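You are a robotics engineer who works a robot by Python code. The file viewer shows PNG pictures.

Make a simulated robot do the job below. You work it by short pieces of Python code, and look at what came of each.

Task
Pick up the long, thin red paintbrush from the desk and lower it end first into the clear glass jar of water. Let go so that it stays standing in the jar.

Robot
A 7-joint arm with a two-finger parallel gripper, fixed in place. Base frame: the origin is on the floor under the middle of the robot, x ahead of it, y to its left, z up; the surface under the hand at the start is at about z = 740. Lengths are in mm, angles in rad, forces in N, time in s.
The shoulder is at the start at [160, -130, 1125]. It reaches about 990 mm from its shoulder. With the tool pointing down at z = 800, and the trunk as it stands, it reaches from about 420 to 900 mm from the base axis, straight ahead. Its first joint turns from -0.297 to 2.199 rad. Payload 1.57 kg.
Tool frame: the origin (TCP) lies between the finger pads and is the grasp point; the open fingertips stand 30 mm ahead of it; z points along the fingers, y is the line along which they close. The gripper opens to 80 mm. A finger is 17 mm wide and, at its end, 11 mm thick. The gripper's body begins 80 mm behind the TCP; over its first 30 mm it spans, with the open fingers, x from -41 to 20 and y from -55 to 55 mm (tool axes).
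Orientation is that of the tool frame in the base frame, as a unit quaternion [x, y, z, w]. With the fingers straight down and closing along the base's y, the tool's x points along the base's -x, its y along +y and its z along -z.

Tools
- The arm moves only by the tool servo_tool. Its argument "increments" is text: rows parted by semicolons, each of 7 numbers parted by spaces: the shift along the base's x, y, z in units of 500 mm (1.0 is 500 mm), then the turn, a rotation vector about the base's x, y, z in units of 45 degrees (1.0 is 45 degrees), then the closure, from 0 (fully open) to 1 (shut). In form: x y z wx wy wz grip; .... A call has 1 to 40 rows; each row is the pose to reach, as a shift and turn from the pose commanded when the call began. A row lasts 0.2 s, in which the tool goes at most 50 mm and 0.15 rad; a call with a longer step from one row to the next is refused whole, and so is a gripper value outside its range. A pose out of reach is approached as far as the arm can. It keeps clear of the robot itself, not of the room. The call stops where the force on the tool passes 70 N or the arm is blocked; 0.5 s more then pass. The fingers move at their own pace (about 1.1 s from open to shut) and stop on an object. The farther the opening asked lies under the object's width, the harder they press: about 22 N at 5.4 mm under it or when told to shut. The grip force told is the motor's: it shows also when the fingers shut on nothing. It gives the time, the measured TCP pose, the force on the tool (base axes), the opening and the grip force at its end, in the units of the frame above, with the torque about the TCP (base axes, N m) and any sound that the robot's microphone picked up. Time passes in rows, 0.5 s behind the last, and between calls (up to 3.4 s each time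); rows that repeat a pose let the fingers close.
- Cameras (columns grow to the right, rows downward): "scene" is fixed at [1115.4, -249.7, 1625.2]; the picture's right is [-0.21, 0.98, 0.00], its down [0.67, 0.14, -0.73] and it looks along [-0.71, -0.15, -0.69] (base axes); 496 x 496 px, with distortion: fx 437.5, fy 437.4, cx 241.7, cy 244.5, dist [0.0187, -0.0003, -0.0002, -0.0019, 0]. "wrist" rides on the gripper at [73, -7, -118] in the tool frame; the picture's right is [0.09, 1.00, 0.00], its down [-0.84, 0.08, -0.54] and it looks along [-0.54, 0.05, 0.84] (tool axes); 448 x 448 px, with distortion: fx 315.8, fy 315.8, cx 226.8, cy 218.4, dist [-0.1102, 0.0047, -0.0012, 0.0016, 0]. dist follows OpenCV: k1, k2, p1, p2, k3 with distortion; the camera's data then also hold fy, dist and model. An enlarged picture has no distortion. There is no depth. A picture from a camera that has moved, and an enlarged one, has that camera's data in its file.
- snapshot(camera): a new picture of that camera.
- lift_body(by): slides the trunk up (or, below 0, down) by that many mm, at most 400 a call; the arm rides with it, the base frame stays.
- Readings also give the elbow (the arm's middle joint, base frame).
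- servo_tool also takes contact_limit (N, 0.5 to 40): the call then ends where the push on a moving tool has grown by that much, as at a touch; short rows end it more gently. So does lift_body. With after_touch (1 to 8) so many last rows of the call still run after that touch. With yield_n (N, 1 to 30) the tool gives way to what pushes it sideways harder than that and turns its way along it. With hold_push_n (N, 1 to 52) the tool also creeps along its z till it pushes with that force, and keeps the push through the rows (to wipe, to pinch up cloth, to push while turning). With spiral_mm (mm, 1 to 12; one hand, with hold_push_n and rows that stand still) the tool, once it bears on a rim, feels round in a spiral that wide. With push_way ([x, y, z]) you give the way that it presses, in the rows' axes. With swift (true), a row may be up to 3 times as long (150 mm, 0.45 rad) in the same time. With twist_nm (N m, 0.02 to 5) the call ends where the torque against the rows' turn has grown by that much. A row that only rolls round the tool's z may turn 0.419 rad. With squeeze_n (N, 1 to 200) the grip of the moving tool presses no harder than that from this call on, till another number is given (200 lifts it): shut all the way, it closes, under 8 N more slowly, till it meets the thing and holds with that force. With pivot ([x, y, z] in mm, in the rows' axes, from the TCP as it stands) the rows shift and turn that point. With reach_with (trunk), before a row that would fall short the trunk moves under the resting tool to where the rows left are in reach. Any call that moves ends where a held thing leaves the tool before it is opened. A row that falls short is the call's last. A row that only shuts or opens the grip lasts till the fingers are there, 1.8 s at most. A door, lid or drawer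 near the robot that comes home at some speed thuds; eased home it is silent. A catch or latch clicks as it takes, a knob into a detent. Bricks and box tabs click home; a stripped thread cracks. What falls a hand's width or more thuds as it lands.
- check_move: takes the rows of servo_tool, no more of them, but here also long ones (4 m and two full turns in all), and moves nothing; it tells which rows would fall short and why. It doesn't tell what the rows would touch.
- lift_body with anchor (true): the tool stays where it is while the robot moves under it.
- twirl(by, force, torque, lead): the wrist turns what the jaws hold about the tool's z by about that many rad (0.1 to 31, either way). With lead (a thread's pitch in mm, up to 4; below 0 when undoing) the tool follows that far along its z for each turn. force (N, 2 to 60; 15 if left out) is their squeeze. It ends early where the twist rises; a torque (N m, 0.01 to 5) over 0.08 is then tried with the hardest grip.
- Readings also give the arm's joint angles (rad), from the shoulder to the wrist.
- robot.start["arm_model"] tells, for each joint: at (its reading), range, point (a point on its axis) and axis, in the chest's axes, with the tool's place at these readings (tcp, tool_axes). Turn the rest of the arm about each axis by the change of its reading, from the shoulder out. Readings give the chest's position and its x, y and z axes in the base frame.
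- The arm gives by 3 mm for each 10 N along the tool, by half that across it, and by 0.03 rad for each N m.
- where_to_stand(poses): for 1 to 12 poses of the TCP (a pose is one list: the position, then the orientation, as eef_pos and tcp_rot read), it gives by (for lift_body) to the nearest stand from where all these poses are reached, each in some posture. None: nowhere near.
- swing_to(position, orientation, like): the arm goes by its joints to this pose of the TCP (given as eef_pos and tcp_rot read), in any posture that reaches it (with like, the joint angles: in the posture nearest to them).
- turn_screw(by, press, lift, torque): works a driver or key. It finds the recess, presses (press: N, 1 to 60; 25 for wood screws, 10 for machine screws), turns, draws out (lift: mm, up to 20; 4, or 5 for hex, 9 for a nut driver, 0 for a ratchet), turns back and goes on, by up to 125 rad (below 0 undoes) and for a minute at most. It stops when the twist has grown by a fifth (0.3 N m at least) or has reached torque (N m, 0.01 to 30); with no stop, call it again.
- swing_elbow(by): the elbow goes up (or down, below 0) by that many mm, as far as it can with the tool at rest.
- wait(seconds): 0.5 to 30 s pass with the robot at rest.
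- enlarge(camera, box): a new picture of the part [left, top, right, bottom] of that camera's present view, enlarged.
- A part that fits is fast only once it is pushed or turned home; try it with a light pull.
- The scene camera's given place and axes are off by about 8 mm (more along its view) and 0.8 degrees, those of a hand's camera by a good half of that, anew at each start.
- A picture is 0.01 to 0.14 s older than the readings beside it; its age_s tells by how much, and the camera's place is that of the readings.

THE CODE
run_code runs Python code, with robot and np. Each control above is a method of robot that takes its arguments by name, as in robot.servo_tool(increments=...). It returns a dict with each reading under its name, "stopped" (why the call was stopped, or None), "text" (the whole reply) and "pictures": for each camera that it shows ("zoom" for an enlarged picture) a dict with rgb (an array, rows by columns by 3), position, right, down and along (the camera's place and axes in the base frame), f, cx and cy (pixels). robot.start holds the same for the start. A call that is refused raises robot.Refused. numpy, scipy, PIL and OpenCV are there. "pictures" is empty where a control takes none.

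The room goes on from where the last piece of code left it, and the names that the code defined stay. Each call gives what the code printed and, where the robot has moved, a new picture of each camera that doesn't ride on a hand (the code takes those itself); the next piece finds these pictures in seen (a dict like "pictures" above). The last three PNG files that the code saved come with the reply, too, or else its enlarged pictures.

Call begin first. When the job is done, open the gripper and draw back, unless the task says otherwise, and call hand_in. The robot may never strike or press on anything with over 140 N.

Request:
begin()

```text
The code runs in /workdir/runs/start0.
t: 0.0
eef_pos: [709.4, -35.2, 1057.2]
tcp_rot: [0.0, 1.0, 0.0, -0.001]
wrist_force: [-0.1, 0.2, 0.6]
torque: [-0.01, 0.02, -0.01]
opening: 80.0
grasp_force: 0.2
joint angles: [-0.241, 0.538, -0.098, 1.632, 0.061, 0.976, 0.122]
elbow: [392.2, -75.4, 1448.1]
trunk travel left (down, up): [-700.0, 90.0]
chest position: [160.7, -0.0, 1124.2]
chest axes: [[1.0, 0.0002, -0.0006], [-0.0002, 1.0, -0.0003], [0.0006, 0.0003, 1.0]]
at 0 s; pictures: scene
```

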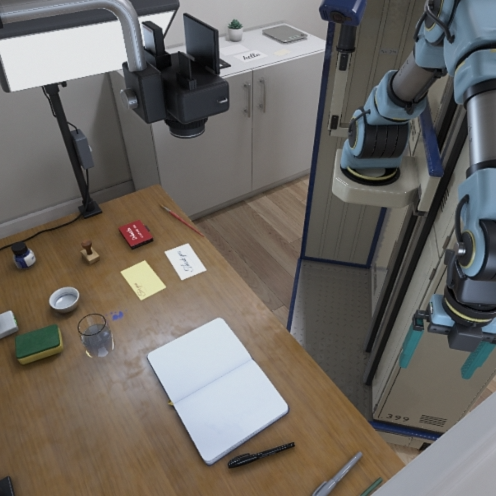

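```python
from PIL import Image
import cv2
print(robot.start.keys())
print(robot.start['arm_model'])
def save(p,name,scale=1):
    im=Image.fromarray(p['rgb'].astype(np.uint8))
    if scale!=1: im=im.resize((int(im.width*scale),int(im.height*scale)),Image.LANCZOS)
    im.save(name)
w=robot.snapshot(camera='wrist')['pictures']['wrist']
save(w,'w.png',2)
z1=robot.enlarge(camera='scene',box=[135,175,235,275])['pictures']['zoom']
save(z1,'z1.png')
z2=robot.enlarge(camera='scene',box=[45,280,145,380])['pictures']['zoom']
save(z2,'z2.png')
for p in (w,z1,z2,robot.start['pictures']['scene']):
    print({k:(v if k!='rgb' else v.shape) for k,v in p.items()})
```

```text
dict_keys(['stopped', 'text', 't', 'eef_pos', 'tcp_rot', 'wrist_force', 'torque', 'opening', 'grasp_force', 'joint angles', 'elbow', 'trunk travel left (down, up)', 'chest position', 'chest axes', 'pictures', 'arm_model'])
{'at': [-0.24086, 0.53791, -0.09826, 1.63136, 0.06021, 0.97529, 0.12252], 'range': [[-0.2618, 2.16421], [-0.31416, 2.70526], [-2.56563, 2.56563], [0.03491, 2.56563], [-2.86234, 2.86234], [-2.00713, 2.00713], [-3.00197, 3.00197]], 'point': [[-0.6, -130.3, -99.6], [-0.6, -130.3, 0.4], [59.4, -115.6, 104.3], [232.9, -77.0, 326.6], [348.2, -60.4, 294.8], [547.9, -35.8, 158.7], [548.0, -35.8, 88.7]], 'axis': [[0.0006, 0.0003, -1.0], [-0.2386, 0.9711, 0.0002], [0.4971, 0.122, 0.8591], [-0.1556, 0.9866, -0.0501], [0.822, 0.1012, -0.5604], [-0.1223, 0.9925, -0.0002], [0.0007, -0.0001, -1.0]], 'slides': [False, False, False, False, False, False, False], 'tcp': [548.1, -35.8, -66.3], 'tool_axes': [[-1.0, 0.0, -0.0007], [0.0, 1.0, -0.0001], [0.0007, -0.0001, -1.0]]}
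{'position': array([ 635.2,  -41. , 1174. ]), 'right': array([-9.190e-02,  9.957e-01, -9.000e-04]), 'down': array([0.8378, 0.0778, 0.5404]), 'along': array([ 0.5382,  0.0488, -0.8414]), 'f': 315.8, 'cx': 226.8, 'cy': 218.4, 'fy': 315.8, 'dist': array([-0.1102,  0.0047, -0.0012,  0.0016,  0.    ]), 'model': 'radial', 'age_s': 0.053, 'rgb': (448, 448, 3)}
{'position': array([1115.4, -249.7, 1625.2]), 'right': array([-0.2089,  0.9779,  0.    ]), 'down': array([ 0.6718,  0.1435, -0.7267]), 'along': array([-0.7106, -0.1518, -0.687 ]), 'f': 2170.5, 'cx': 528.5, 'cy': 344.6, 'age_s': 0.049, 'rgb': (496, 496, 3)}
{'position': array([1115.4, -249.7, 1625.2]), 'right': array([-0.2089,  0.9779,  0.    ]), 'down': array([ 0.6718,  0.1435, -0.7267]), 'along': array([-0.7106, -0.1518, -0.687 ]), 'f': 2175.8, 'cx': 973.4, 'cy': -175.9, 'age_s': 0.049, 'rgb': (496, 496, 3)}
{'position': array([1115.4, -249.7, 1625.2]), 'right': array([-0.2089,  0.9779,  0.    ]), 'down': array([ 0.6718,  0.1435, -0.7267]), 'along': array([-0.7106, -0.1518, -0.687 ]), 'f': 437.5, 'cx': 241.7, 'cy': 244.5, 'fy': 437.4, 'dist': array([ 0.0187, -0.0003, -0.0002, -0.0019,  0.    ]), 'model': 'radial', 'age_s': 0.049, 'rgb': (496, 496, 3)}
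at 0 s; pictures: w.png, z1.png, z2.png
```

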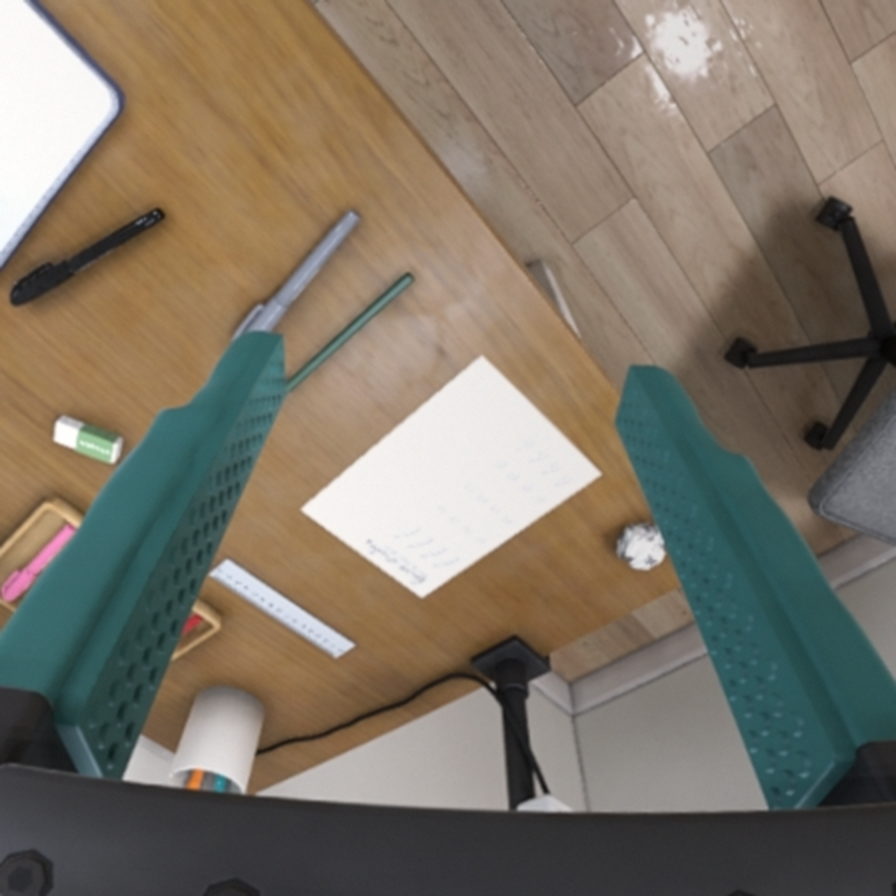

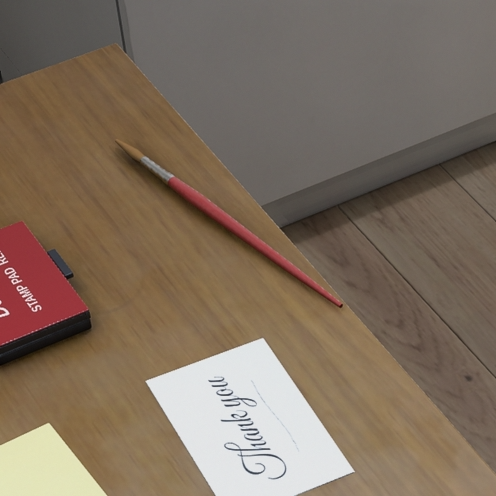

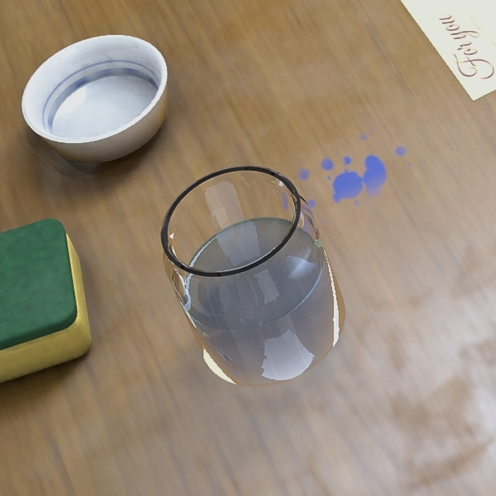

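```python
from scipy.spatial.transform import Rotation as R
np.set_printoptions(precision=1,suppress=True)
def ray(p,u,v):
    f=p['f']; fy=p.get('fy',f)
    if 'dist' in p:
        K=np.array([[f,0,p['cx']],[0,fy,p['cy']],[0,0,1]])
        x,y=cv2.undistortPoints(np.array([[[u,v]]],float),K,np.array(p['dist'],float))[0,0]
    else:
        x,y=(u-p['cx'])/f,(v-p['cy'])/fy
    d=np.array(p['along'])+x*np.array(p['right'])+y*np.array(p['down'])
    return np.array(p['position'],float),d/np.linalg.norm(d)
def onz(p,u,v,z=740):
    o,d=ray(p,u,v); return o+d*(z-o[2])/d[2]
def proj(p,X):
    X=np.array(X,float)-p['position']
    c=np.array([X@p['right'],X@p['down'],X@p['along']])
    f=p['f']; fy=p.get('fy',f)
    K=np.array([[f,0,p['cx']],[0,fy,p['cy']],[0,0,1]])
    return cv2.projectPoints(c[None],np.zeros(3),np.zeros(3),K,np.array(p.get('dist',np.zeros(5)),float))[0][0,0]
def tri(obs):
    A=np.zeros((3,3));b=np.zeros(3)
    for p,u,v in obs:
        o,d=ray(p,u,v);M=np.eye(3)-np.outer(d,d);A+=M;b+=M@o
    X=np.linalg.solve(A,b)
    return X,[np.linalg.norm(np.cross(X-ray(p,u,v)[0],ray(p,u,v)[1])) for p,u,v in obs]
S=robot.start['pictures']['scene']
print('tip',onz(z1,116,140,744),'ferr',onz(z1,171,180,744),'end',onz(z1,342,305,743))
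print('glass base',onz(z2,275,335))
for z in (800,820,840,860): print(z,onz(z2,231,221,z))
for n,uv in dict(corner=(159,184),edge=(405,465),lampbase=(90,210),bowl=(65,303),ink=(25,262),stamp=(90,260),pad=(137,236),note=(220,390),sponge=(40,348),pen=(262,454)).items(): print(n,onz(S,*uv))
for z in (1000,1100,1200,1300,1400): print(z,'lens',onz(S,187,130,z),'lamp',onz(S,80,50,z))
save(S,'s.png',2)
z3=robot.enlarge(camera='scene',box=[0,0,250,250])['pictures']['zoom']
save(z3,'z3.png',2)
```

```text
tip [  69.3 -750.   744. ] ferr [ 101.4 -701.2  744. ] end [ 192.4 -561.9  743. ]
glass base [ 614.  -695.6  740. ]
800 [ 595.1 -712.2  800. ]
820 [ 607.7 -700.9  820. ]
840 [ 620.3 -689.7  840. ]
860 [ 632.9 -678.5  860. ]
corner [ -37.3 -786.9  740. ]
edge [735.3 -10.7 740. ]
lampbase [ 144.  -953.3  740. ]
bowl [ 508.6 -843.1  740. ]
ink [  396.9 -1024.9   740. ]
stamp [ 351.9 -851.3  740. ]
pad [ 229.1 -760.2  740. ]
note [ 660.2 -395.   740. ]
sponge [ 643.8 -833.2  740. ]
pen [ 773. -282.  740.]
1000 lens [  33.9 -640.9 1000. ] lamp [ -472.5 -1227.8  1000. ]
1100 lens [ 206.9 -578.4 1100. ] lamp [ -218.5 -1071.4  1100. ]
1200 lens [ 379.9 -515.8 1200. ] lamp [  35.5 -914.9 1200. ]
1300 lens [ 552.9 -453.2 1300. ] lamp [ 289.4 -758.5 1300. ]
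1400 lens [ 725.8 -390.6 1400. ] lamp [ 543.4 -602.  1400. ]
at 0 s; pictures: s.png, z3.png
```

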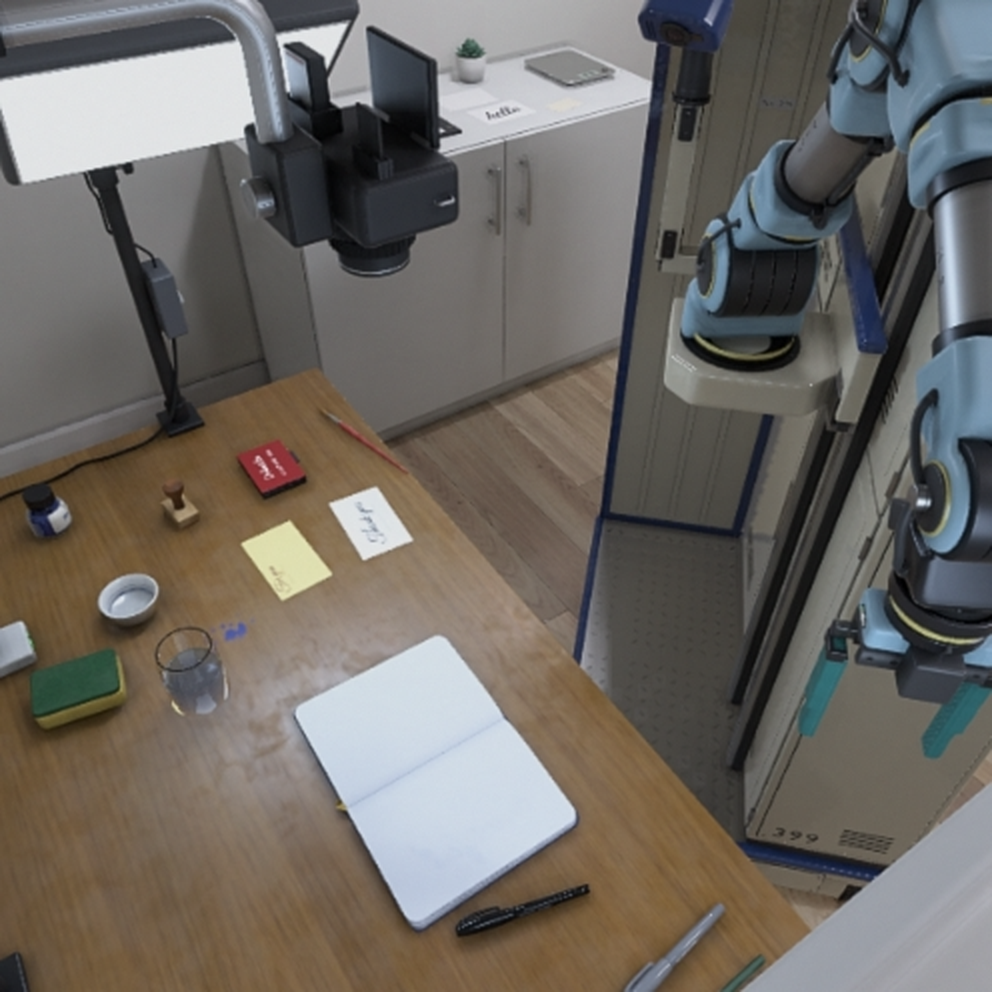

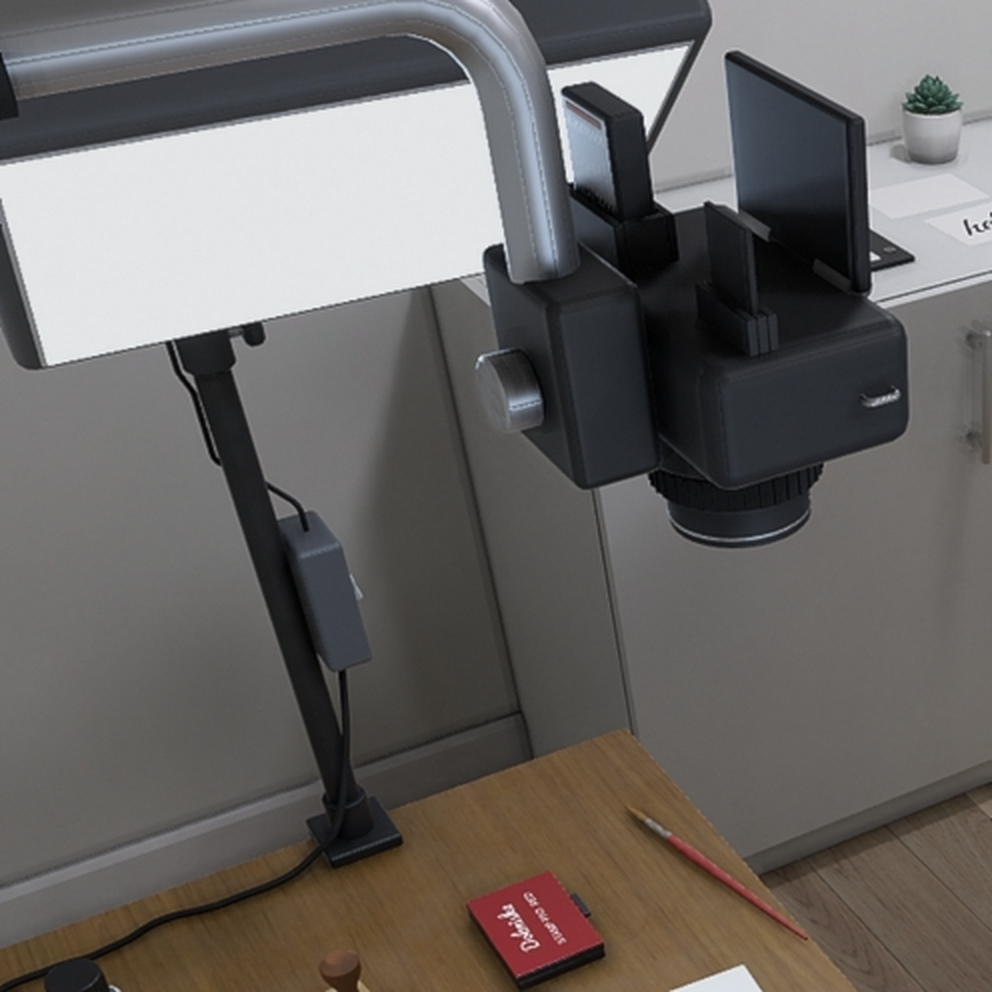

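```python
AM=robot.start['arm_model']
last=robot.start
def chest(r=None):
    r=r or last
    return np.array(r['chest position'],float),np.array(r['chest axes'],float).T
def fk(q,r=None,cz=None):
    cp,cR=chest(r)
    if cz is not None: cp=cp.copy();cp[2]=cz
    Rm=np.eye(3);t=np.zeros(3);pts=[];axs=[]
    for i in range(7):
        a=np.array(AM['axis'][i]);a=a/np.linalg.norm(a);p=np.array(AM['point'][i])
        pts.append(Rm@p+t);axs.append(Rm@a)
        Ri=R.from_rotvec(a*(q[i]-AM['at'][i])).as_matrix()
        t=Rm@(p-Ri@p)+t;Rm=Rm@Ri
    tcp=Rm@np.array(AM['tcp'])+t
    T=Rm@np.array(AM['tool_axes']).T
    return cp+cR@tcp,cR@T,np.array([cp+cR@p for p in pts]),np.array([cR@a for a in axs])
LO=np.array(AM['range'])[:,0];HI=np.array(AM['range'])[:,1]
def ik(pos,Rt,q0,cz=None,n=100):
    q=np.array(q0,float)
    for _ in range(n):
        p,T,pts,axs=fk(q,cz=cz)
        e=np.r_[(pos-p)/300,R.from_matrix(Rt@T.T).as_rotvec()]
        if np.linalg.norm(e)<1e-4:break
        J=np.vstack([np.cross(axs,p-pts).T/300,axs.T])
        dq=J.T@np.linalg.solve(J@J.T+1e-3*np.eye(6),e)
        dq*=min(1,0.3/np.abs(dq).max())
        q=np.clip(q+dq,LO,HI)
    return q,np.linalg.norm(e)
def frame(z,x):
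    z=np.array(z,float);z/=np.linalg.norm(z);x=np.array(x,float);x=x-z*(x@z);x/=np.linalg.norm(x)
    return np.c_[x,np.cross(z,x),z]
def cur():
    return np.array(last['eef_pos'],float),R.from_quat(last['tcp_rot']).as_matrix()
GRIP=0.0
def rows_to(pos,Rt,grip=None,step=30,astep=0.1,start=None):
    p0,R0=start or cur()
    if Rt is None:Rt=R0
    g=GRIP if grip is None else grip
    d=np.array(pos,float)-p0;w=R.from_matrix(Rt@R0.T).as_rotvec()
    n=int(max(1,np.ceil(np.linalg.norm(d)/step),np.ceil(np.linalg.norm(w)/astep)))
    return [np.r_[d*k/n/500,w*k/n/(np.pi/4),g] for k in range(1,n+1)]
def txt(rows): return '; '.join(' '.join('%.5f'%v for v in r) for r in rows)
def show(r):
    print({k:r.get(k) for k in ('stopped','t','eef_pos','tcp_rot','wrist_force','torque','opening','grasp_force','joint angles','elbow','chest position')})
def move(pos,Rt=None,grip=None,step=30,astep=0.1,quiet=False,**kw):
    global last,GRIP
    rows=rows_to(pos,Rt,grip,step,astep)
    assert len(rows)<=39,len(rows)
    if grip is not None:GRIP=grip
    r=robot.servo_tool(increments=txt(rows+[rows[-1]]),**kw);last=r
    if not quiet:show(r)
    return r
def check(pos,Rt=None,**k):
    print(robot.check_move(increments=txt(rows_to(pos,Rt,**k)))['text'])
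def snap(name=None,scale=2):
    p=robot.snapshot(camera='wrist')['pictures']['wrist']
    if name:save(p,name,scale)
    return p
q=last['joint angles'];p,T,pts,axs=fk(q);print(p,T,pts)
print('desk right',onz(w,340,295),onz(w,255,330),onz(w,160,5),onz(w,310,195))
P1=np.array([720,-150,1000.]);R1=frame([0.45,-0.85,-0.2],[0,0,-1])
qq,e=ik(P1,R1,q);print(np.round(qq,2).tolist(),e,fk(qq)[2])
check(P1,R1)
```

```text
[ 708.3  -35.4 1057.3] [[-1. -0. -0.]
 [-0.  1.  0.]
 [ 0.  0. -1.]] [[ 160.1 -130.3 1024.6]
 [ 160.1 -130.3 1124.6]
 [ 220.2 -115.5 1228.5]
 [ 393.8  -76.8 1450.7]
 [ 509.1  -60.2 1418.7]
 [ 708.6  -35.5 1282.3]
 [ 708.5  -35.5 1212.3]]
desk right [1072.   224.1  740. ] [1192.1   70.8  740. ] [ 620.1 -122.9  740. ] [857.3 110.1 740. ]
[-0.26, 0.84, 0.13, 1.94, -1.66, 1.42, 2.76] 7.908425228288733e-05 [[ 160.1 -130.3 1024.6]
 [ 160.1 -130.3 1124.6]
 [ 247.1 -107.  1205.2]
 [ 473.8  -40.9 1364.2]
 [ 543.2   -5.9 1271.7]
 [ 616.9   44.6 1045.9]
 [ 649.   -15.9 1031.6]]
every row is in reach
at 0 s; pictures: scene
```

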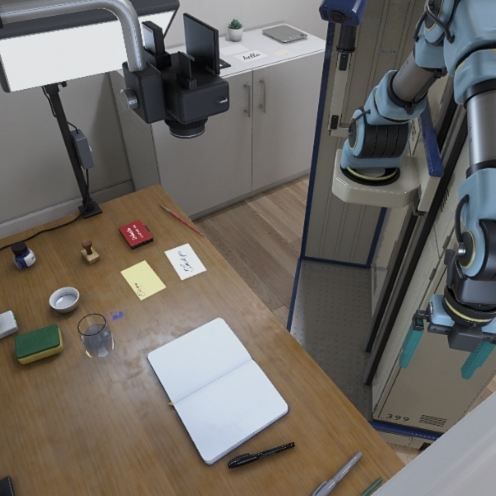

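```python
r=move(P1,R1)
w1=snap('w.png')
print({k:(v if k!='rgb' else v.shape) for k,v in w1.items()})
```

```text
{'stopped': None, 't': 4.3, 'eef_pos': [720.2, -151.3, 1001.1], 'tcp_rot': [0.401, 0.664, -0.325, 0.541], 'wrist_force': [-0.4, -0.7, 0.6], 'torque': [0.0, 0.03, 0.0], 'opening': 80.0, 'grasp_force': 0.0, 'joint angles': [-0.091, 0.869, 0.349, 1.946, -1.745, 1.567, 2.747], 'elbow': [491.5, -87.8, 1358.2], 'chest position': [160.8, -0.1, 1123.9]}
{'position': array([653.5, -39.5, 953.1]), 'right': array([ 0.9,  0.5, -0.1]), 'down': array([-0.1,  0.4,  0.9]), 'along': array([ 0.5, -0.8,  0.4]), 'f': 315.8, 'cx': 226.8, 'cy': 218.4, 'fy': 315.8, 'dist': array([-0.1,  0. , -0. ,  0. ,  0. ]), 'model': 'radial', 'age_s': 0.036, 'rgb': (448, 448, 3)}
at 4 s; pictures: scene, w.png
```

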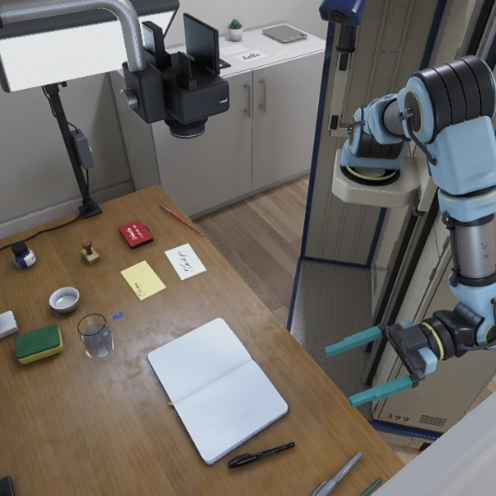

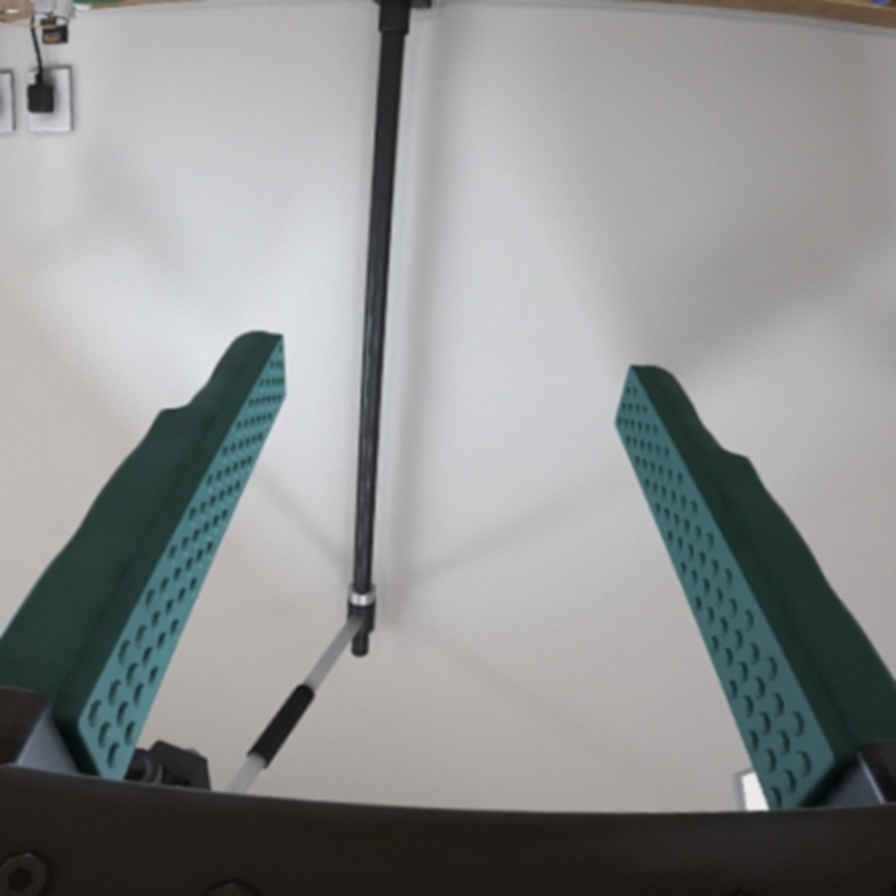

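```python
print(tri([(S,187,130),(w1,68,385)]))
R2=frame([0.2,-0.95,0.15],[0,0,-1])
r=move([690,-160,1020],R2)
w2=snap('w.png')
```

```text
(array([ 636.5, -417.1, 1354.5]), [np.float64(7.107998217743087), np.float64(7.107998217743007)])
{'stopped': None, 't': 5.7, 'eef_pos': [688.3, -157.9, 1020.3], 'tcp_rot': [0.409, 0.507, -0.478, 0.59], 'wrist_force': [-0.4, 0.2, -0.5], 'torque': [-0.02, 0.02, 0.0], 'opening': 80.0, 'grasp_force': 0.1, 'joint angles': [-0.195, 1.016, 0.234, 1.798, -1.585, 1.936, 2.8], 'elbow': [514.8, -49.3, 1307.3], 'chest position': [160.8, -0.0, 1123.9]}
at 6 s; pictures: scene, w.png
```

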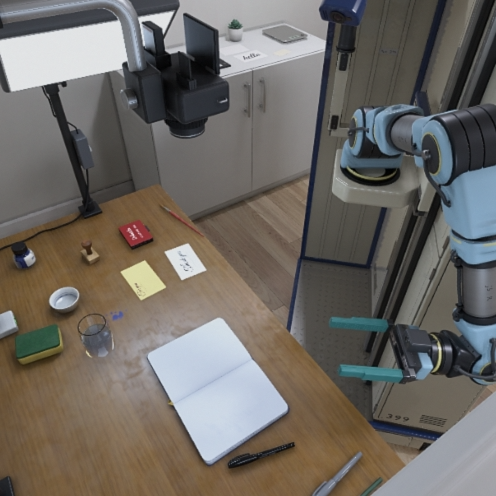

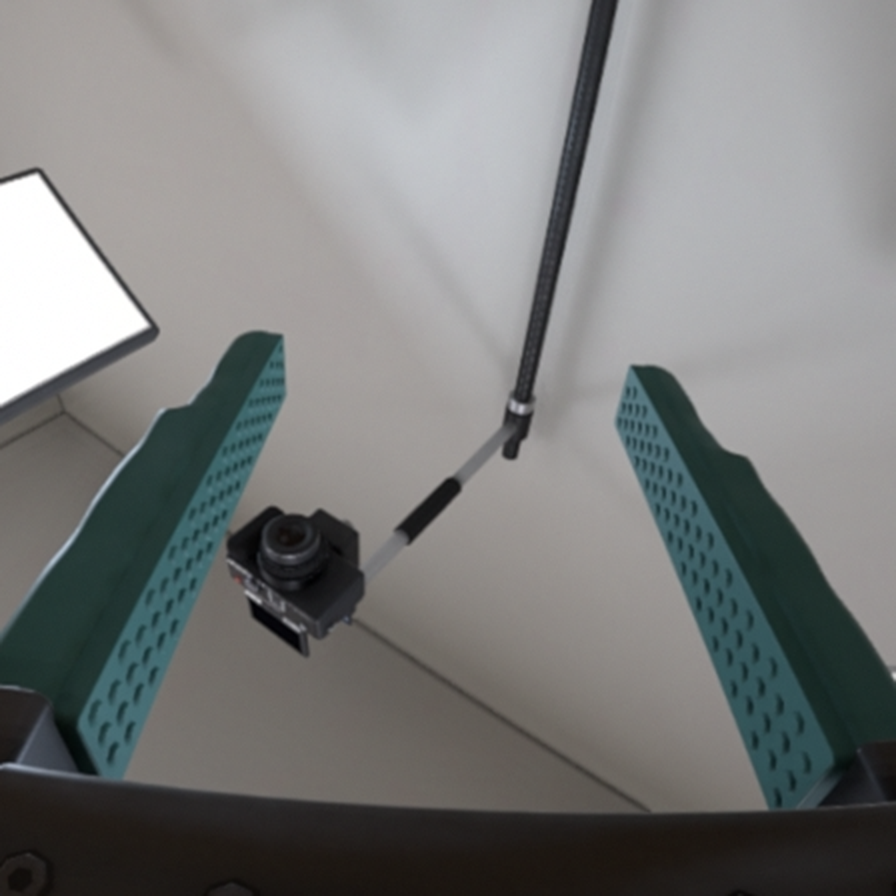

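```python
print('lens',tri([(S,187,130),(w2,145,268)]))
print('lamp low corner',tri([(S,8,91),(w2,20,85)]))
print('screen corner',tri([(S,217,32),(w2,154,327)]))
X=tri([(S,8,91),(w2,20,85)])[0]
for zz in (1250,1300,1350,1400): print(zz,onz(w2,79,165,zz),onz(S,178,4,zz))
b=np.array([123,188,0.]);b/=np.linalg.norm(b)
Rg=frame([0,0,-1],b)
for cz in (1124,1024,924):
    q0=[1.6,0.6,0,1.6,0,1.0,0]
    for P in ([140,-640,770],[140,-640,950]):
        qq,e=ik(np.array(P,float),Rg,q0,cz=cz);print(cz,P,np.round(qq,2).tolist(),round(e,4),fk(qq,cz=cz)[2][[3,5]].tolist())
```

```text
lens (array([ 633.6, -417.1, 1353.2]), [np.float64(7.9742538158125456), np.float64(7.974253815812778)])
lamp low corner (array([ 320.7, -929.1, 1215.8]), [np.float64(5.086768109614415), np.float64(5.086768109614169)])
screen corner (array([ 637.3, -371.7, 1472.6]), [np.float64(7.318801929062819), np.float64(7.31880192906266)])
1250 [ 519.5 -574.4 1250. ] [-239.1 -729.5 1250. ]
1300 [ 497.5 -655.3 1300. ] [ -58.6 -665.6 1300. ]
1350 [ 475.4 -736.3 1350. ] [ 121.9 -601.6 1350. ]
1400 [ 453.4 -817.3 1400. ] [ 302.4 -537.7 1400. ]
1124 [140, -640, 770] [1.56, 0.97, -0.07, 1.83, 0.17, 0.34, 0.4] 0.0 [[162.0540188048772, -485.4283316059072, 1318.6619570758028], [139.99266545688891, -639.9383348382373, 995.0063611107468]]
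1124 [140, -640, 950] [1.52, 0.61, -0.12, 1.88, 0.11, 0.66, 0.45] 0.0 [[168.8185131994782, -391.7894480866454, 1433.2685187228064], [139.99070852190718, -639.9400855694835, 1174.998973829281]]
1024 [140, -640, 770] [1.54, 0.76, -0.1, 1.89, 0.14, 0.5, 0.42] 0.0 [[166.75176765540755, -436.01692047583816, 1289.6339543793122], [139.989610875393, -639.9474655789866, 995.0001393272445]]
1024 [140, -640, 950] [1.51, 0.45, -0.13, 1.81, 0.07, 0.89, 0.48] 0.0 [[168.07270569423054, -339.85083854793896, 1370.6244733939252], [139.98493339057117, -639.9435247870065, 1175.0014758349116]]
924 [140, -640, 770] [1.52, 0.57, -0.12, 1.87, 0.1, 0.7, 0.45] 0.0 [[168.93787278567945, -380.80951286916394, 1242.233684349424], [139.9894411539993, -639.9423936076724, 994.9988366500304]]
924 [140, -640, 950] [1.51, 0.34, -0.13, 1.67, 0.05, 1.13, 0.5] 0.0 [[165.68663656672462, -300.95731809711225, 1291.3958386936922], [139.99102875903705, -639.9322005035144, 1174.9972414147896]]
at 6 s; pictures: none, as the robot has not moved
```

```python
for z in (740,1000,1100,1150,1200,1250,1300): print(z,proj(S,[144,-953,z]))
A=tri([(S,8,91),(w2,20,85)])[0]
B=onz(S,128,67,A[2]);print(A,B,onz(S,150,62,A[2]))
u=(B-A)/np.linalg.norm(B-A)
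o,d=ray(w2,79,165);t=(A-o)@u/(d@u);C=o+t*d;print('top near corner',C,np.linalg.norm(C-A),u)
print('top far corner',onz(S,178,10,C[2]))
print('bottom edge in w2',onz(w2,0,90,A[2]),'top edge in w2',onz(w2,0,208,C[2]))
```

```text
740 [ 90.1 210. ]
1000 [ 67.6 137.2]
1100 [ 57. 103.]
1150 [51.2 84.3]
1200 [45.  64.4]
1250 [38.3 43.1]
1300 [31.2 20.3]
[ 320.7 -929.1 1215.8] [ 150.6 -730.2 1215.8] [ 110.2 -690.6 1215.8]
top near corner [ 454.  -815.1 1398.6] 253.3778120200246 [-0.7  0.8  0. ]
top far corner [ 331.  -528.6 1398.6]
bottom edge in w2 [ 279.3 -888.7 1215.8] top edge in w2 [ 300.6 -650.4 1398.6]
at 6 s; pictures: none, as the robot has not moved
```

```python
def simpath(pos,Rt,q0=None,start=None,cz=None,n=12,verbose=True):
    p0,R0=start or cur();q=np.array(last['joint angles'] if q0 is None else q0,float)
    wv=R.from_matrix(Rt@R0.T).as_rotvec()
    for k in range(1,n+1):
        q,e=ik(p0+(np.array(pos,float)-p0)*k/n,R.from_rotvec(wv*k/n).as_matrix()@R0,q,cz=cz)
        pts=fk(q,cz=cz)[2]
        if verbose and (k%3==0): print(k,np.round(q,2).tolist(),round(e,4),'elbow',np.round(pts[3]).tolist(),'wrist',np.round(pts[5]).tolist())
    return q
R3=frame([-0.35,-0.93,-0.1],[0,0,-1]);P3=[470,-340,980]
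simpath(P3,R3);check(P3,R3)
```

```text
3 [-0.11, 0.98, 0.26, 1.92, -1.46, 1.91, 2.93] 0.0 elbow [512.0, -81.0, 1318.0] wrist [619.0, 20.0, 990.0]
6 [-0.12, 0.92, 0.14, 2.04, -1.32, 1.76, 3.0] 0.0075 elbow [502.0, -84.0, 1336.0] wrist [596.0, -25.0, 994.0]
9 [-0.26, 0.89, -0.15, 2.14, -1.17, 1.47, 3.0] 0.0037 elbow [488.0, -48.0, 1347.0] wrist [573.0, -75.0, 999.0]
12 [-0.26, 0.89, -0.29, 2.23, -1.11, 1.29, 3.0] 0.0001 elbow [489.0, -55.0, 1349.0] wrist [549.0, -130.0, 1003.0]
every row is in reach
at 6 s; pictures: scene
```

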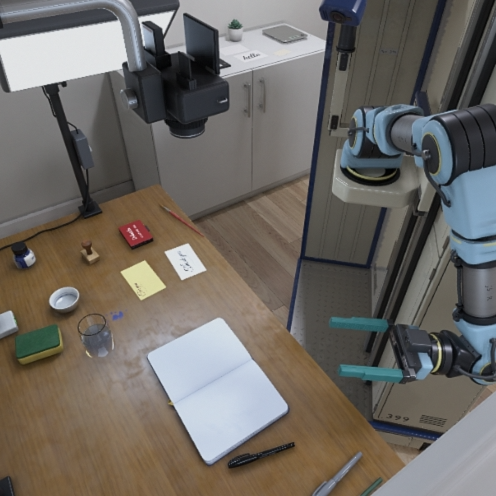

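```python
R3=frame([-0.35,-0.93,-0.1],[0,0,-1])@R.from_rotvec([0,0,-0.6]).as_matrix();P3=[480,-330,990]
q3=simpath(P3,R3)
if abs(q3[6])<2.9:
    r=move(P3,R3)
    w3=snap('w.png')
```

```text
3 [-0.11, 0.96, 0.27, 1.93, -1.46, 1.89, 2.77] 0.0 elbow [508.0, -83.0, 1325.0] wrist [617.0, 23.0, 1000.0]
6 [-0.01, 0.91, 0.29, 2.04, -1.37, 1.82, 2.71] 0.0 elbow [501.0, -117.0, 1342.0] wrist [597.0, -19.0, 1009.0]
9 [0.1, 0.88, 0.29, 2.14, -1.3, 1.76, 2.63] 0.0 elbow [494.0, -153.0, 1352.0] wrist [578.0, -67.0, 1014.0]
12 [0.22, 0.86, 0.28, 2.21, -1.26, 1.7, 2.52] 0.0 elbow [486.0, -191.0, 1357.0] wrist [559.0, -120.0, 1013.0]
{'stopped': None, 't': 8.4, 'eef_pos': [480.3, -331.0, 990.6], 'tcp_rot': [-0.458, -0.582, 0.642, -0.201], 'wrist_force': [-0.5, -0.8, -0.1], 'torque': [-0.03, -0.03, 0.0], 'opening': 80.0, 'grasp_force': 0.1, 'joint angles': [0.105, 0.845, 0.141, 2.208, -1.223, 1.606, 2.487], 'elbow': [487.2, -160.0, 1364.1], 'chest position': [160.7, -0.3, 1123.7]}
at 8 s; pictures: scene, w.png
```

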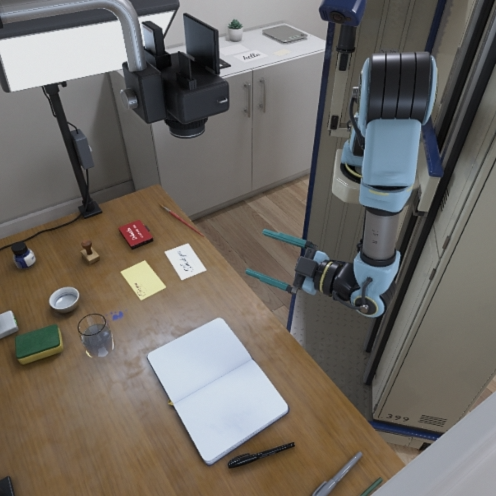

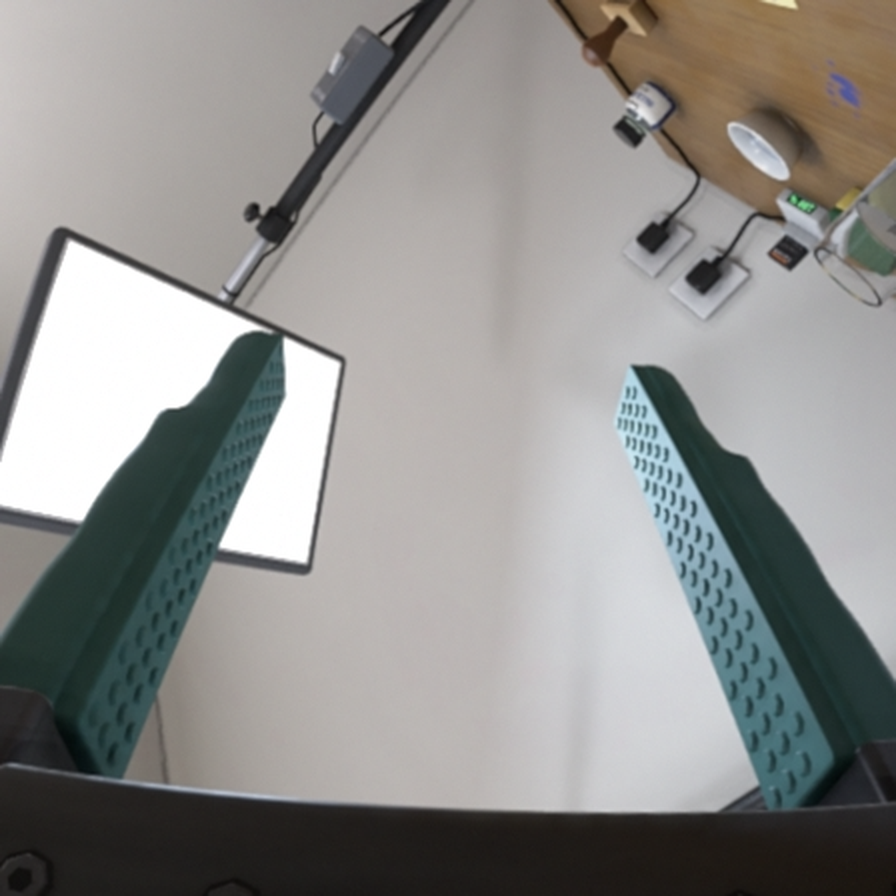

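```python
A,e=tri([(w3,173,179),(w2,20,85),(S,8,91)]);print('low near',A,e)
C,e=tri([(w3,155,286),(w2,79,165)]);print('top near',C,e)
print('low far',onz(w3,30,114,A[2]))
Rd=frame([0,0,-1],[-0.5,0.85,0]);Pd=[430,-430,930]
simpath(Pd,Rd)
```

```text
low near [ 324.7 -924.9 1217.7] [np.float64(3.648397506386411), np.float64(6.306847694760728), np.float64(5.35454948310007)]
top near [ 472.2 -747.  1357.3] [np.float64(0.6222637233566941), np.float64(0.6222637233567608)]
low far [ 100.2 -671.6 1217.7]
3 [0.28, 0.66, 0.22, 2.33, -1.32, 1.28, 2.35] 0.0 elbow [429.0, -200.0, 1419.0] wrist [530.0, -164.0, 1076.0]
6 [0.53, 0.5, 0.26, 2.39, -1.37, 0.89, 2.12] 0.0001 elbow [361.0, -236.0, 1459.0] wrist [497.0, -235.0, 1127.0]
9 [0.84, 0.44, 0.3, 2.37, -1.16, 0.52, 1.6] 0.0 elbow [305.0, -275.0, 1474.0] wrist [462.0, -326.0, 1155.0]
12 [1.34, 0.56, 0.6, 2.24, -0.65, 0.52, 0.8] 0.0 elbow [236.0, -360.0, 1449.0] wrist [430.0, -430.0, 1155.0]
at 8 s; pictures: none, as the robot has not moved
```

```python
r=robot.lift_body(by=-300,anchor=True);last=r;show(r);print(r['text'][:300])
simpath(Pd,Rd)
```

```text
{'stopped': None, 't': 13.3, 'eef_pos': [479.8, -331.0, 990.9], 'tcp_rot': [-0.458, -0.582, 0.641, -0.202], 'wrist_force': [0.2, 0.3, 0.0], 'torque': [-0.05, -0.01, -0.02], 'opening': 80.0, 'grasp_force': 0.1, 'joint angles': [0.147, 0.164, 0.183, 2.122, -1.253, 1.819, 1.747], 'elbow': [264.1, -139.5, 1217.2], 'chest position': [161.3, 1.0, 824.5]}
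t: 13.3
eef_pos: [479.8, -331.0, 990.9]
tcp_rot: [-0.458, -0.582, 0.641, -0.202]
wrist_force: [0.2, 0.3, 0.0]
torque: [-0.05, -0.01, -0.02]
opening: 80.0
grasp_force: 0.1
joint angles: [0.147, 0.164, 0.183, 2.122, -1.253, 1.819, 1.747]
elbow: [264.1, -139.5, 1217.2]
trunk travel left (down, up): [-4
3 [0.24, 0.01, 0.15, 2.1, -1.07, 1.51, 1.5] 0.0 elbow [205.0, -134.0, 1227.0] wrist [530.0, -164.0, 1076.0]
6 [0.34, -0.08, 0.03, 2.05, -0.78, 1.26, 1.14] 0.0001 elbow [168.0, -131.0, 1230.0] wrist [496.0, -235.0, 1127.0]
9 [0.43, -0.08, -0.14, 1.96, -0.39, 1.16, 0.67] 0.0001 elbow [165.0, -138.0, 1229.0] wrist [462.0, -326.0, 1155.0]
12 [0.54, 0.03, -0.31, 1.85, 0.01, 1.26, 0.19] 0.0001 elbow [197.0, -165.0, 1226.0] wrist [430.0, -430.0, 1155.0]
at 13 s; pictures: scene
```

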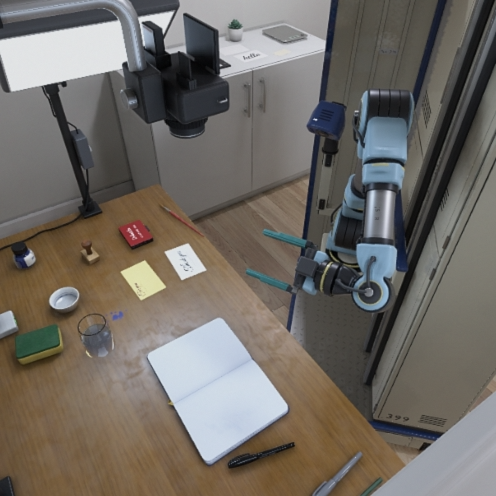

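```python
Rd=frame([0,0,-1],[-0.64,0.77,0]);Pd=[520,-580,930]
q_=simpath(Pd,Rd)
r=move(Pd,Rd)
g1=snap('w.png')
```

```text
3 [0.29, 0.07, 0.12, 2.04, -1.12, 1.43, 1.43] 0.0001 elbow [225.0, -144.0, 1224.0] wrist [547.0, -200.0, 1076.0]
6 [0.45, 0.07, 0.01, 1.88, -0.81, 1.15, 0.96] 0.0 elbow [222.0, -159.0, 1224.0] wrist [535.0, -308.0, 1126.0]
9 [0.65, 0.21, -0.06, 1.63, -0.34, 1.13, 0.38] 0.0 elbow [256.0, -205.0, 1211.0] wrist [525.0, -437.0, 1155.0]
12 [0.88, 0.47, -0.03, 1.24, 0.01, 1.43, -0.03] 0.0 elbow [299.0, -297.0, 1166.0] wrist [520.0, -580.0, 1155.0]
{'stopped': None, 't': 17.0, 'eef_pos': [520.1, -579.5, 929.2], 'tcp_rot': [0.421, 0.907, 0.004, 0.0], 'wrist_force': [-0.6, -0.8, -0.5], 'torque': [0.0, -0.02, -0.02], 'opening': 80.0, 'grasp_force': 0.1, 'joint angles': [0.892, 0.469, -0.012, 1.244, 0.01, 1.429, -0.031], 'elbow': [297.3, -298.6, 1165.8], 'chest position': [161.3, 0.7, 824.6]}
at 17 s; pictures: scene, w.png
```

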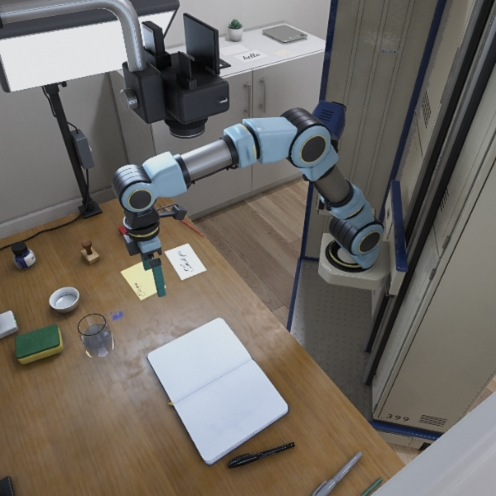

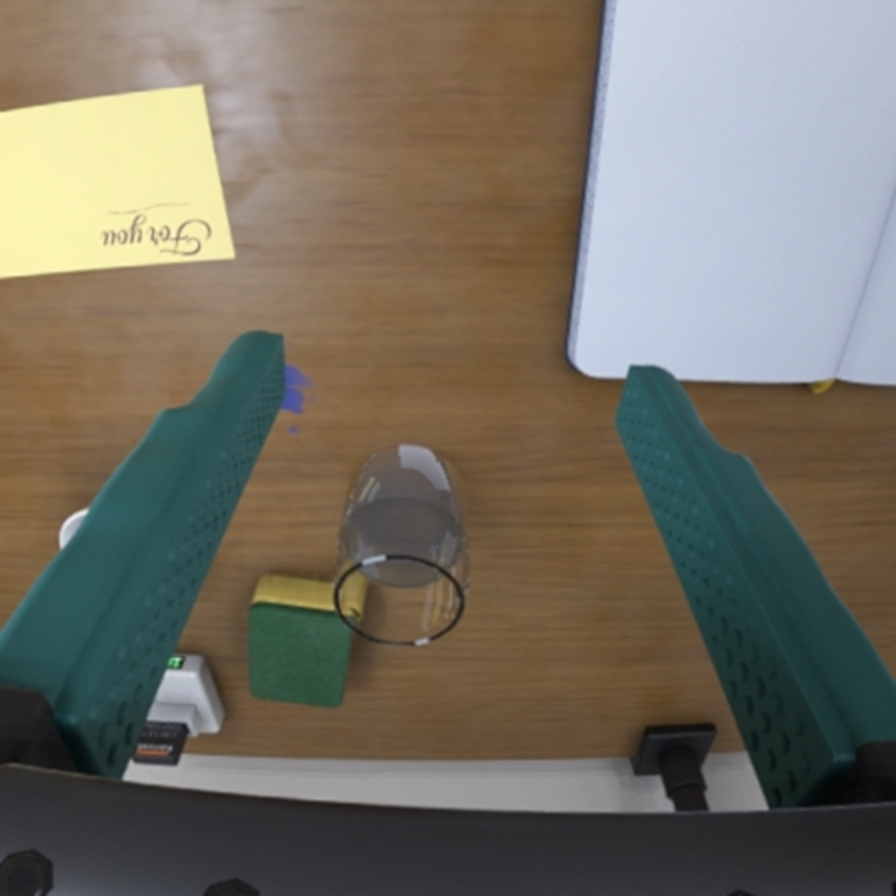

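```python
gz1=robot.enlarge(camera='wrist',box=[140,210,260,330])['pictures']['zoom'];save(gz1,'a.png',2)
Rd2=frame([0,0,-1],[-1,-0.1,0]);Pd2=[520,-690,910]
q_=simpath(Pd2,Rd2)
r=move(Pd2,Rd2)
g2=snap('w.png')
```

```text
3 [0.94, 0.54, 0.03, 1.15, -0.01, 1.46, -0.29] 0.0 elbow [302.0, -323.0, 1151.0] wrist [520.0, -608.0, 1149.0]
6 [0.99, 0.61, 0.07, 1.04, -0.04, 1.49, -0.54] 0.0 elbow [306.0, -347.0, 1134.0] wrist [520.0, -636.0, 1145.0]
9 [1.03, 0.69, 0.12, 0.92, -0.07, 1.54, -0.8] 0.0 elbow [311.0, -372.0, 1112.0] wrist [520.0, -663.0, 1140.0]
12 [1.06, 0.78, 0.16, 0.77, -0.11, 1.6, -1.05] 0.0 elbow [317.0, -398.0, 1085.0] wrist [520.0, -690.0, 1135.0]
{'stopped': None, 't': 19.9, 'eef_pos': [519.7, -691.2, 910.7], 'tcp_rot': [-0.046, 0.999, -0.003, 0.003], 'wrist_force': [-0.1, 0.5, -0.6], 'torque': [0.0, -0.02, 0.04], 'opening': 80.0, 'grasp_force': 0.2, 'joint angles': [1.059, 0.771, 0.15, 0.775, -0.105, 1.59, -1.047], 'elbow': [316.7, -395.5, 1089.0], 'chest position': [161.4, 0.5, 824.5]}
at 20 s; pictures: scene, a.png, w.png
```

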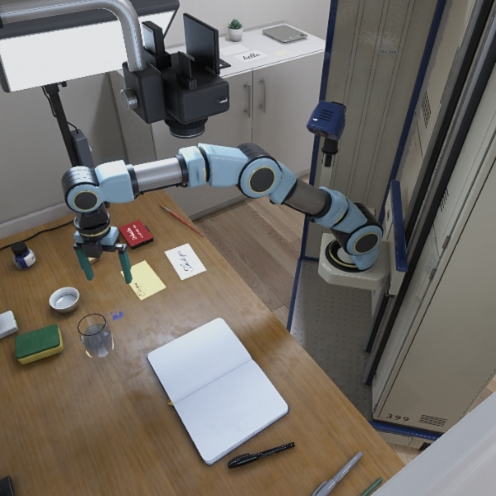

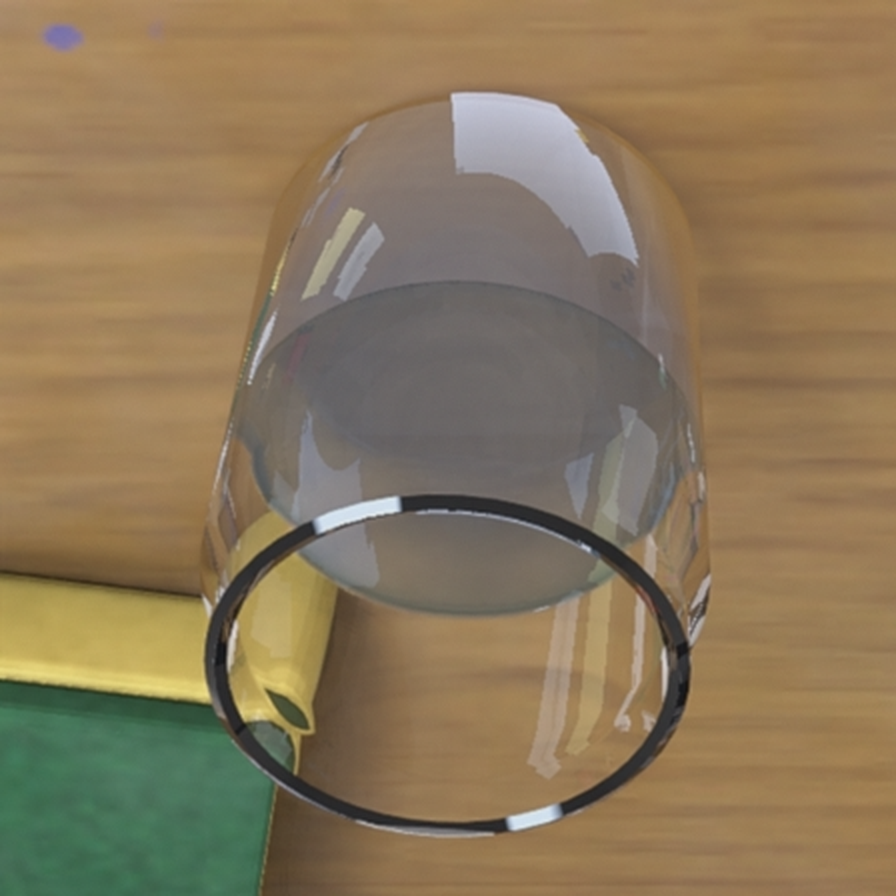

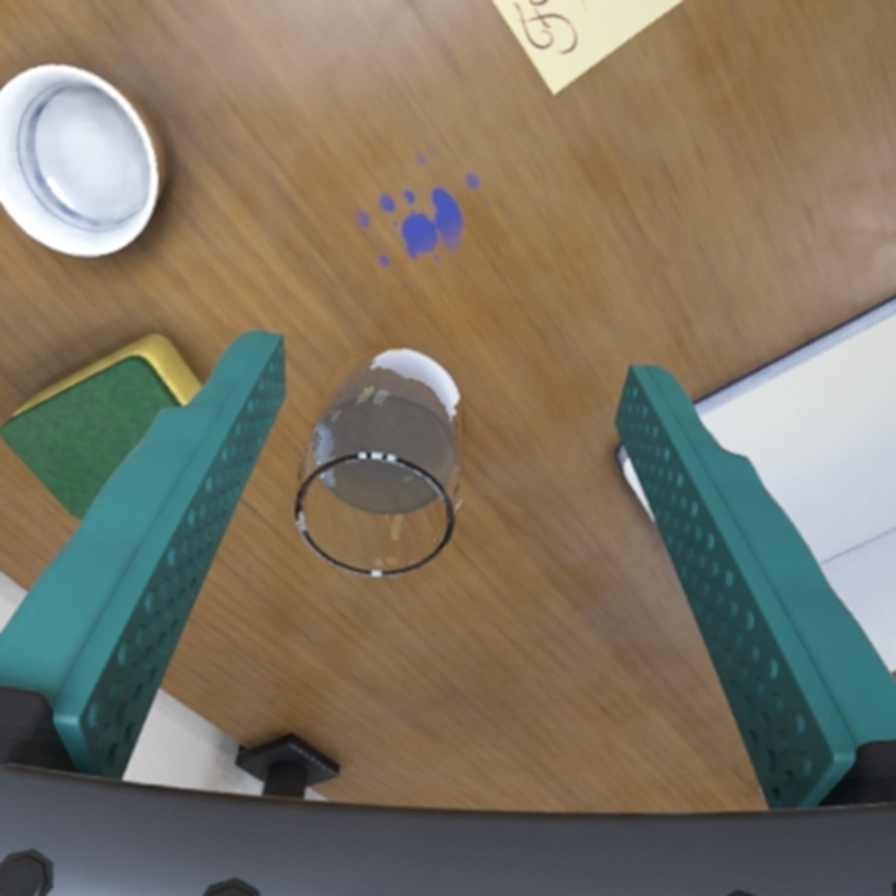

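```python
from scipy.optimize import least_squares
gz2=robot.enlarge(camera='wrist',box=[130,165,260,295])['pictures']['zoom'];save(gz2,'a.png',2)
rim1=np.array([(215,660),(250,570),(320,525),(400,504),(450,503),(540,520),(620,562),(682,670),(650,750),(560,813),(450,828),(350,808),(260,750)])/2
rim2=np.array([(298,513),(320,469),(375,455),(425,473),(452,518),(430,557),(377,573),(322,555)])/2
rimS=np.array([(164,237),(190,187),(245,168),(285,180),(298,207),(270,256),(215,274),(180,264)])
def fitrim(obs,x0=(615,-695,835,32)):
    def res(x):
        return np.concatenate([[np.linalg.norm(onz(p,u,v,x[2])[:2]-x[:2])-x[3] for u,v in pts] for p,pts in obs])
    s=least_squares(res,x0);return s.x,np.sqrt(np.mean(s.fun**2))
print(fitrim([(gz1,rim1),(g2,rim2)]))
print(fitrim([(gz1,rim1),(g2,rim2),(z2,rimS)]))
print('card corner',tri([(g1,117.5,129),(g2,277,47.5)]),onz(S,142,300))
print('dot',tri([(g1,146.7,214.7),(g2,192,130.5)]),onz(z2,311,204))
```

```text
(array([ 611.9, -706.2,  840. ,   30.1]), np.float64(0.43388298157745475))
(array([ 615.5, -704.3,  836.2,   30.6]), np.float64(4.887459076930406))
card corner (array([ 458. , -663.3,  752.6]), [np.float64(0.47220715917260636), np.float64(0.47220715917270967)]) [ 458.6 -654.1  740. ]
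dot (array([ 537.8, -720.2,  752.8]), [np.float64(0.32389772400202077), np.float64(0.323897724001826)]) [ 539.3 -711.3  740. ]
at 20 s; pictures: a.png
```

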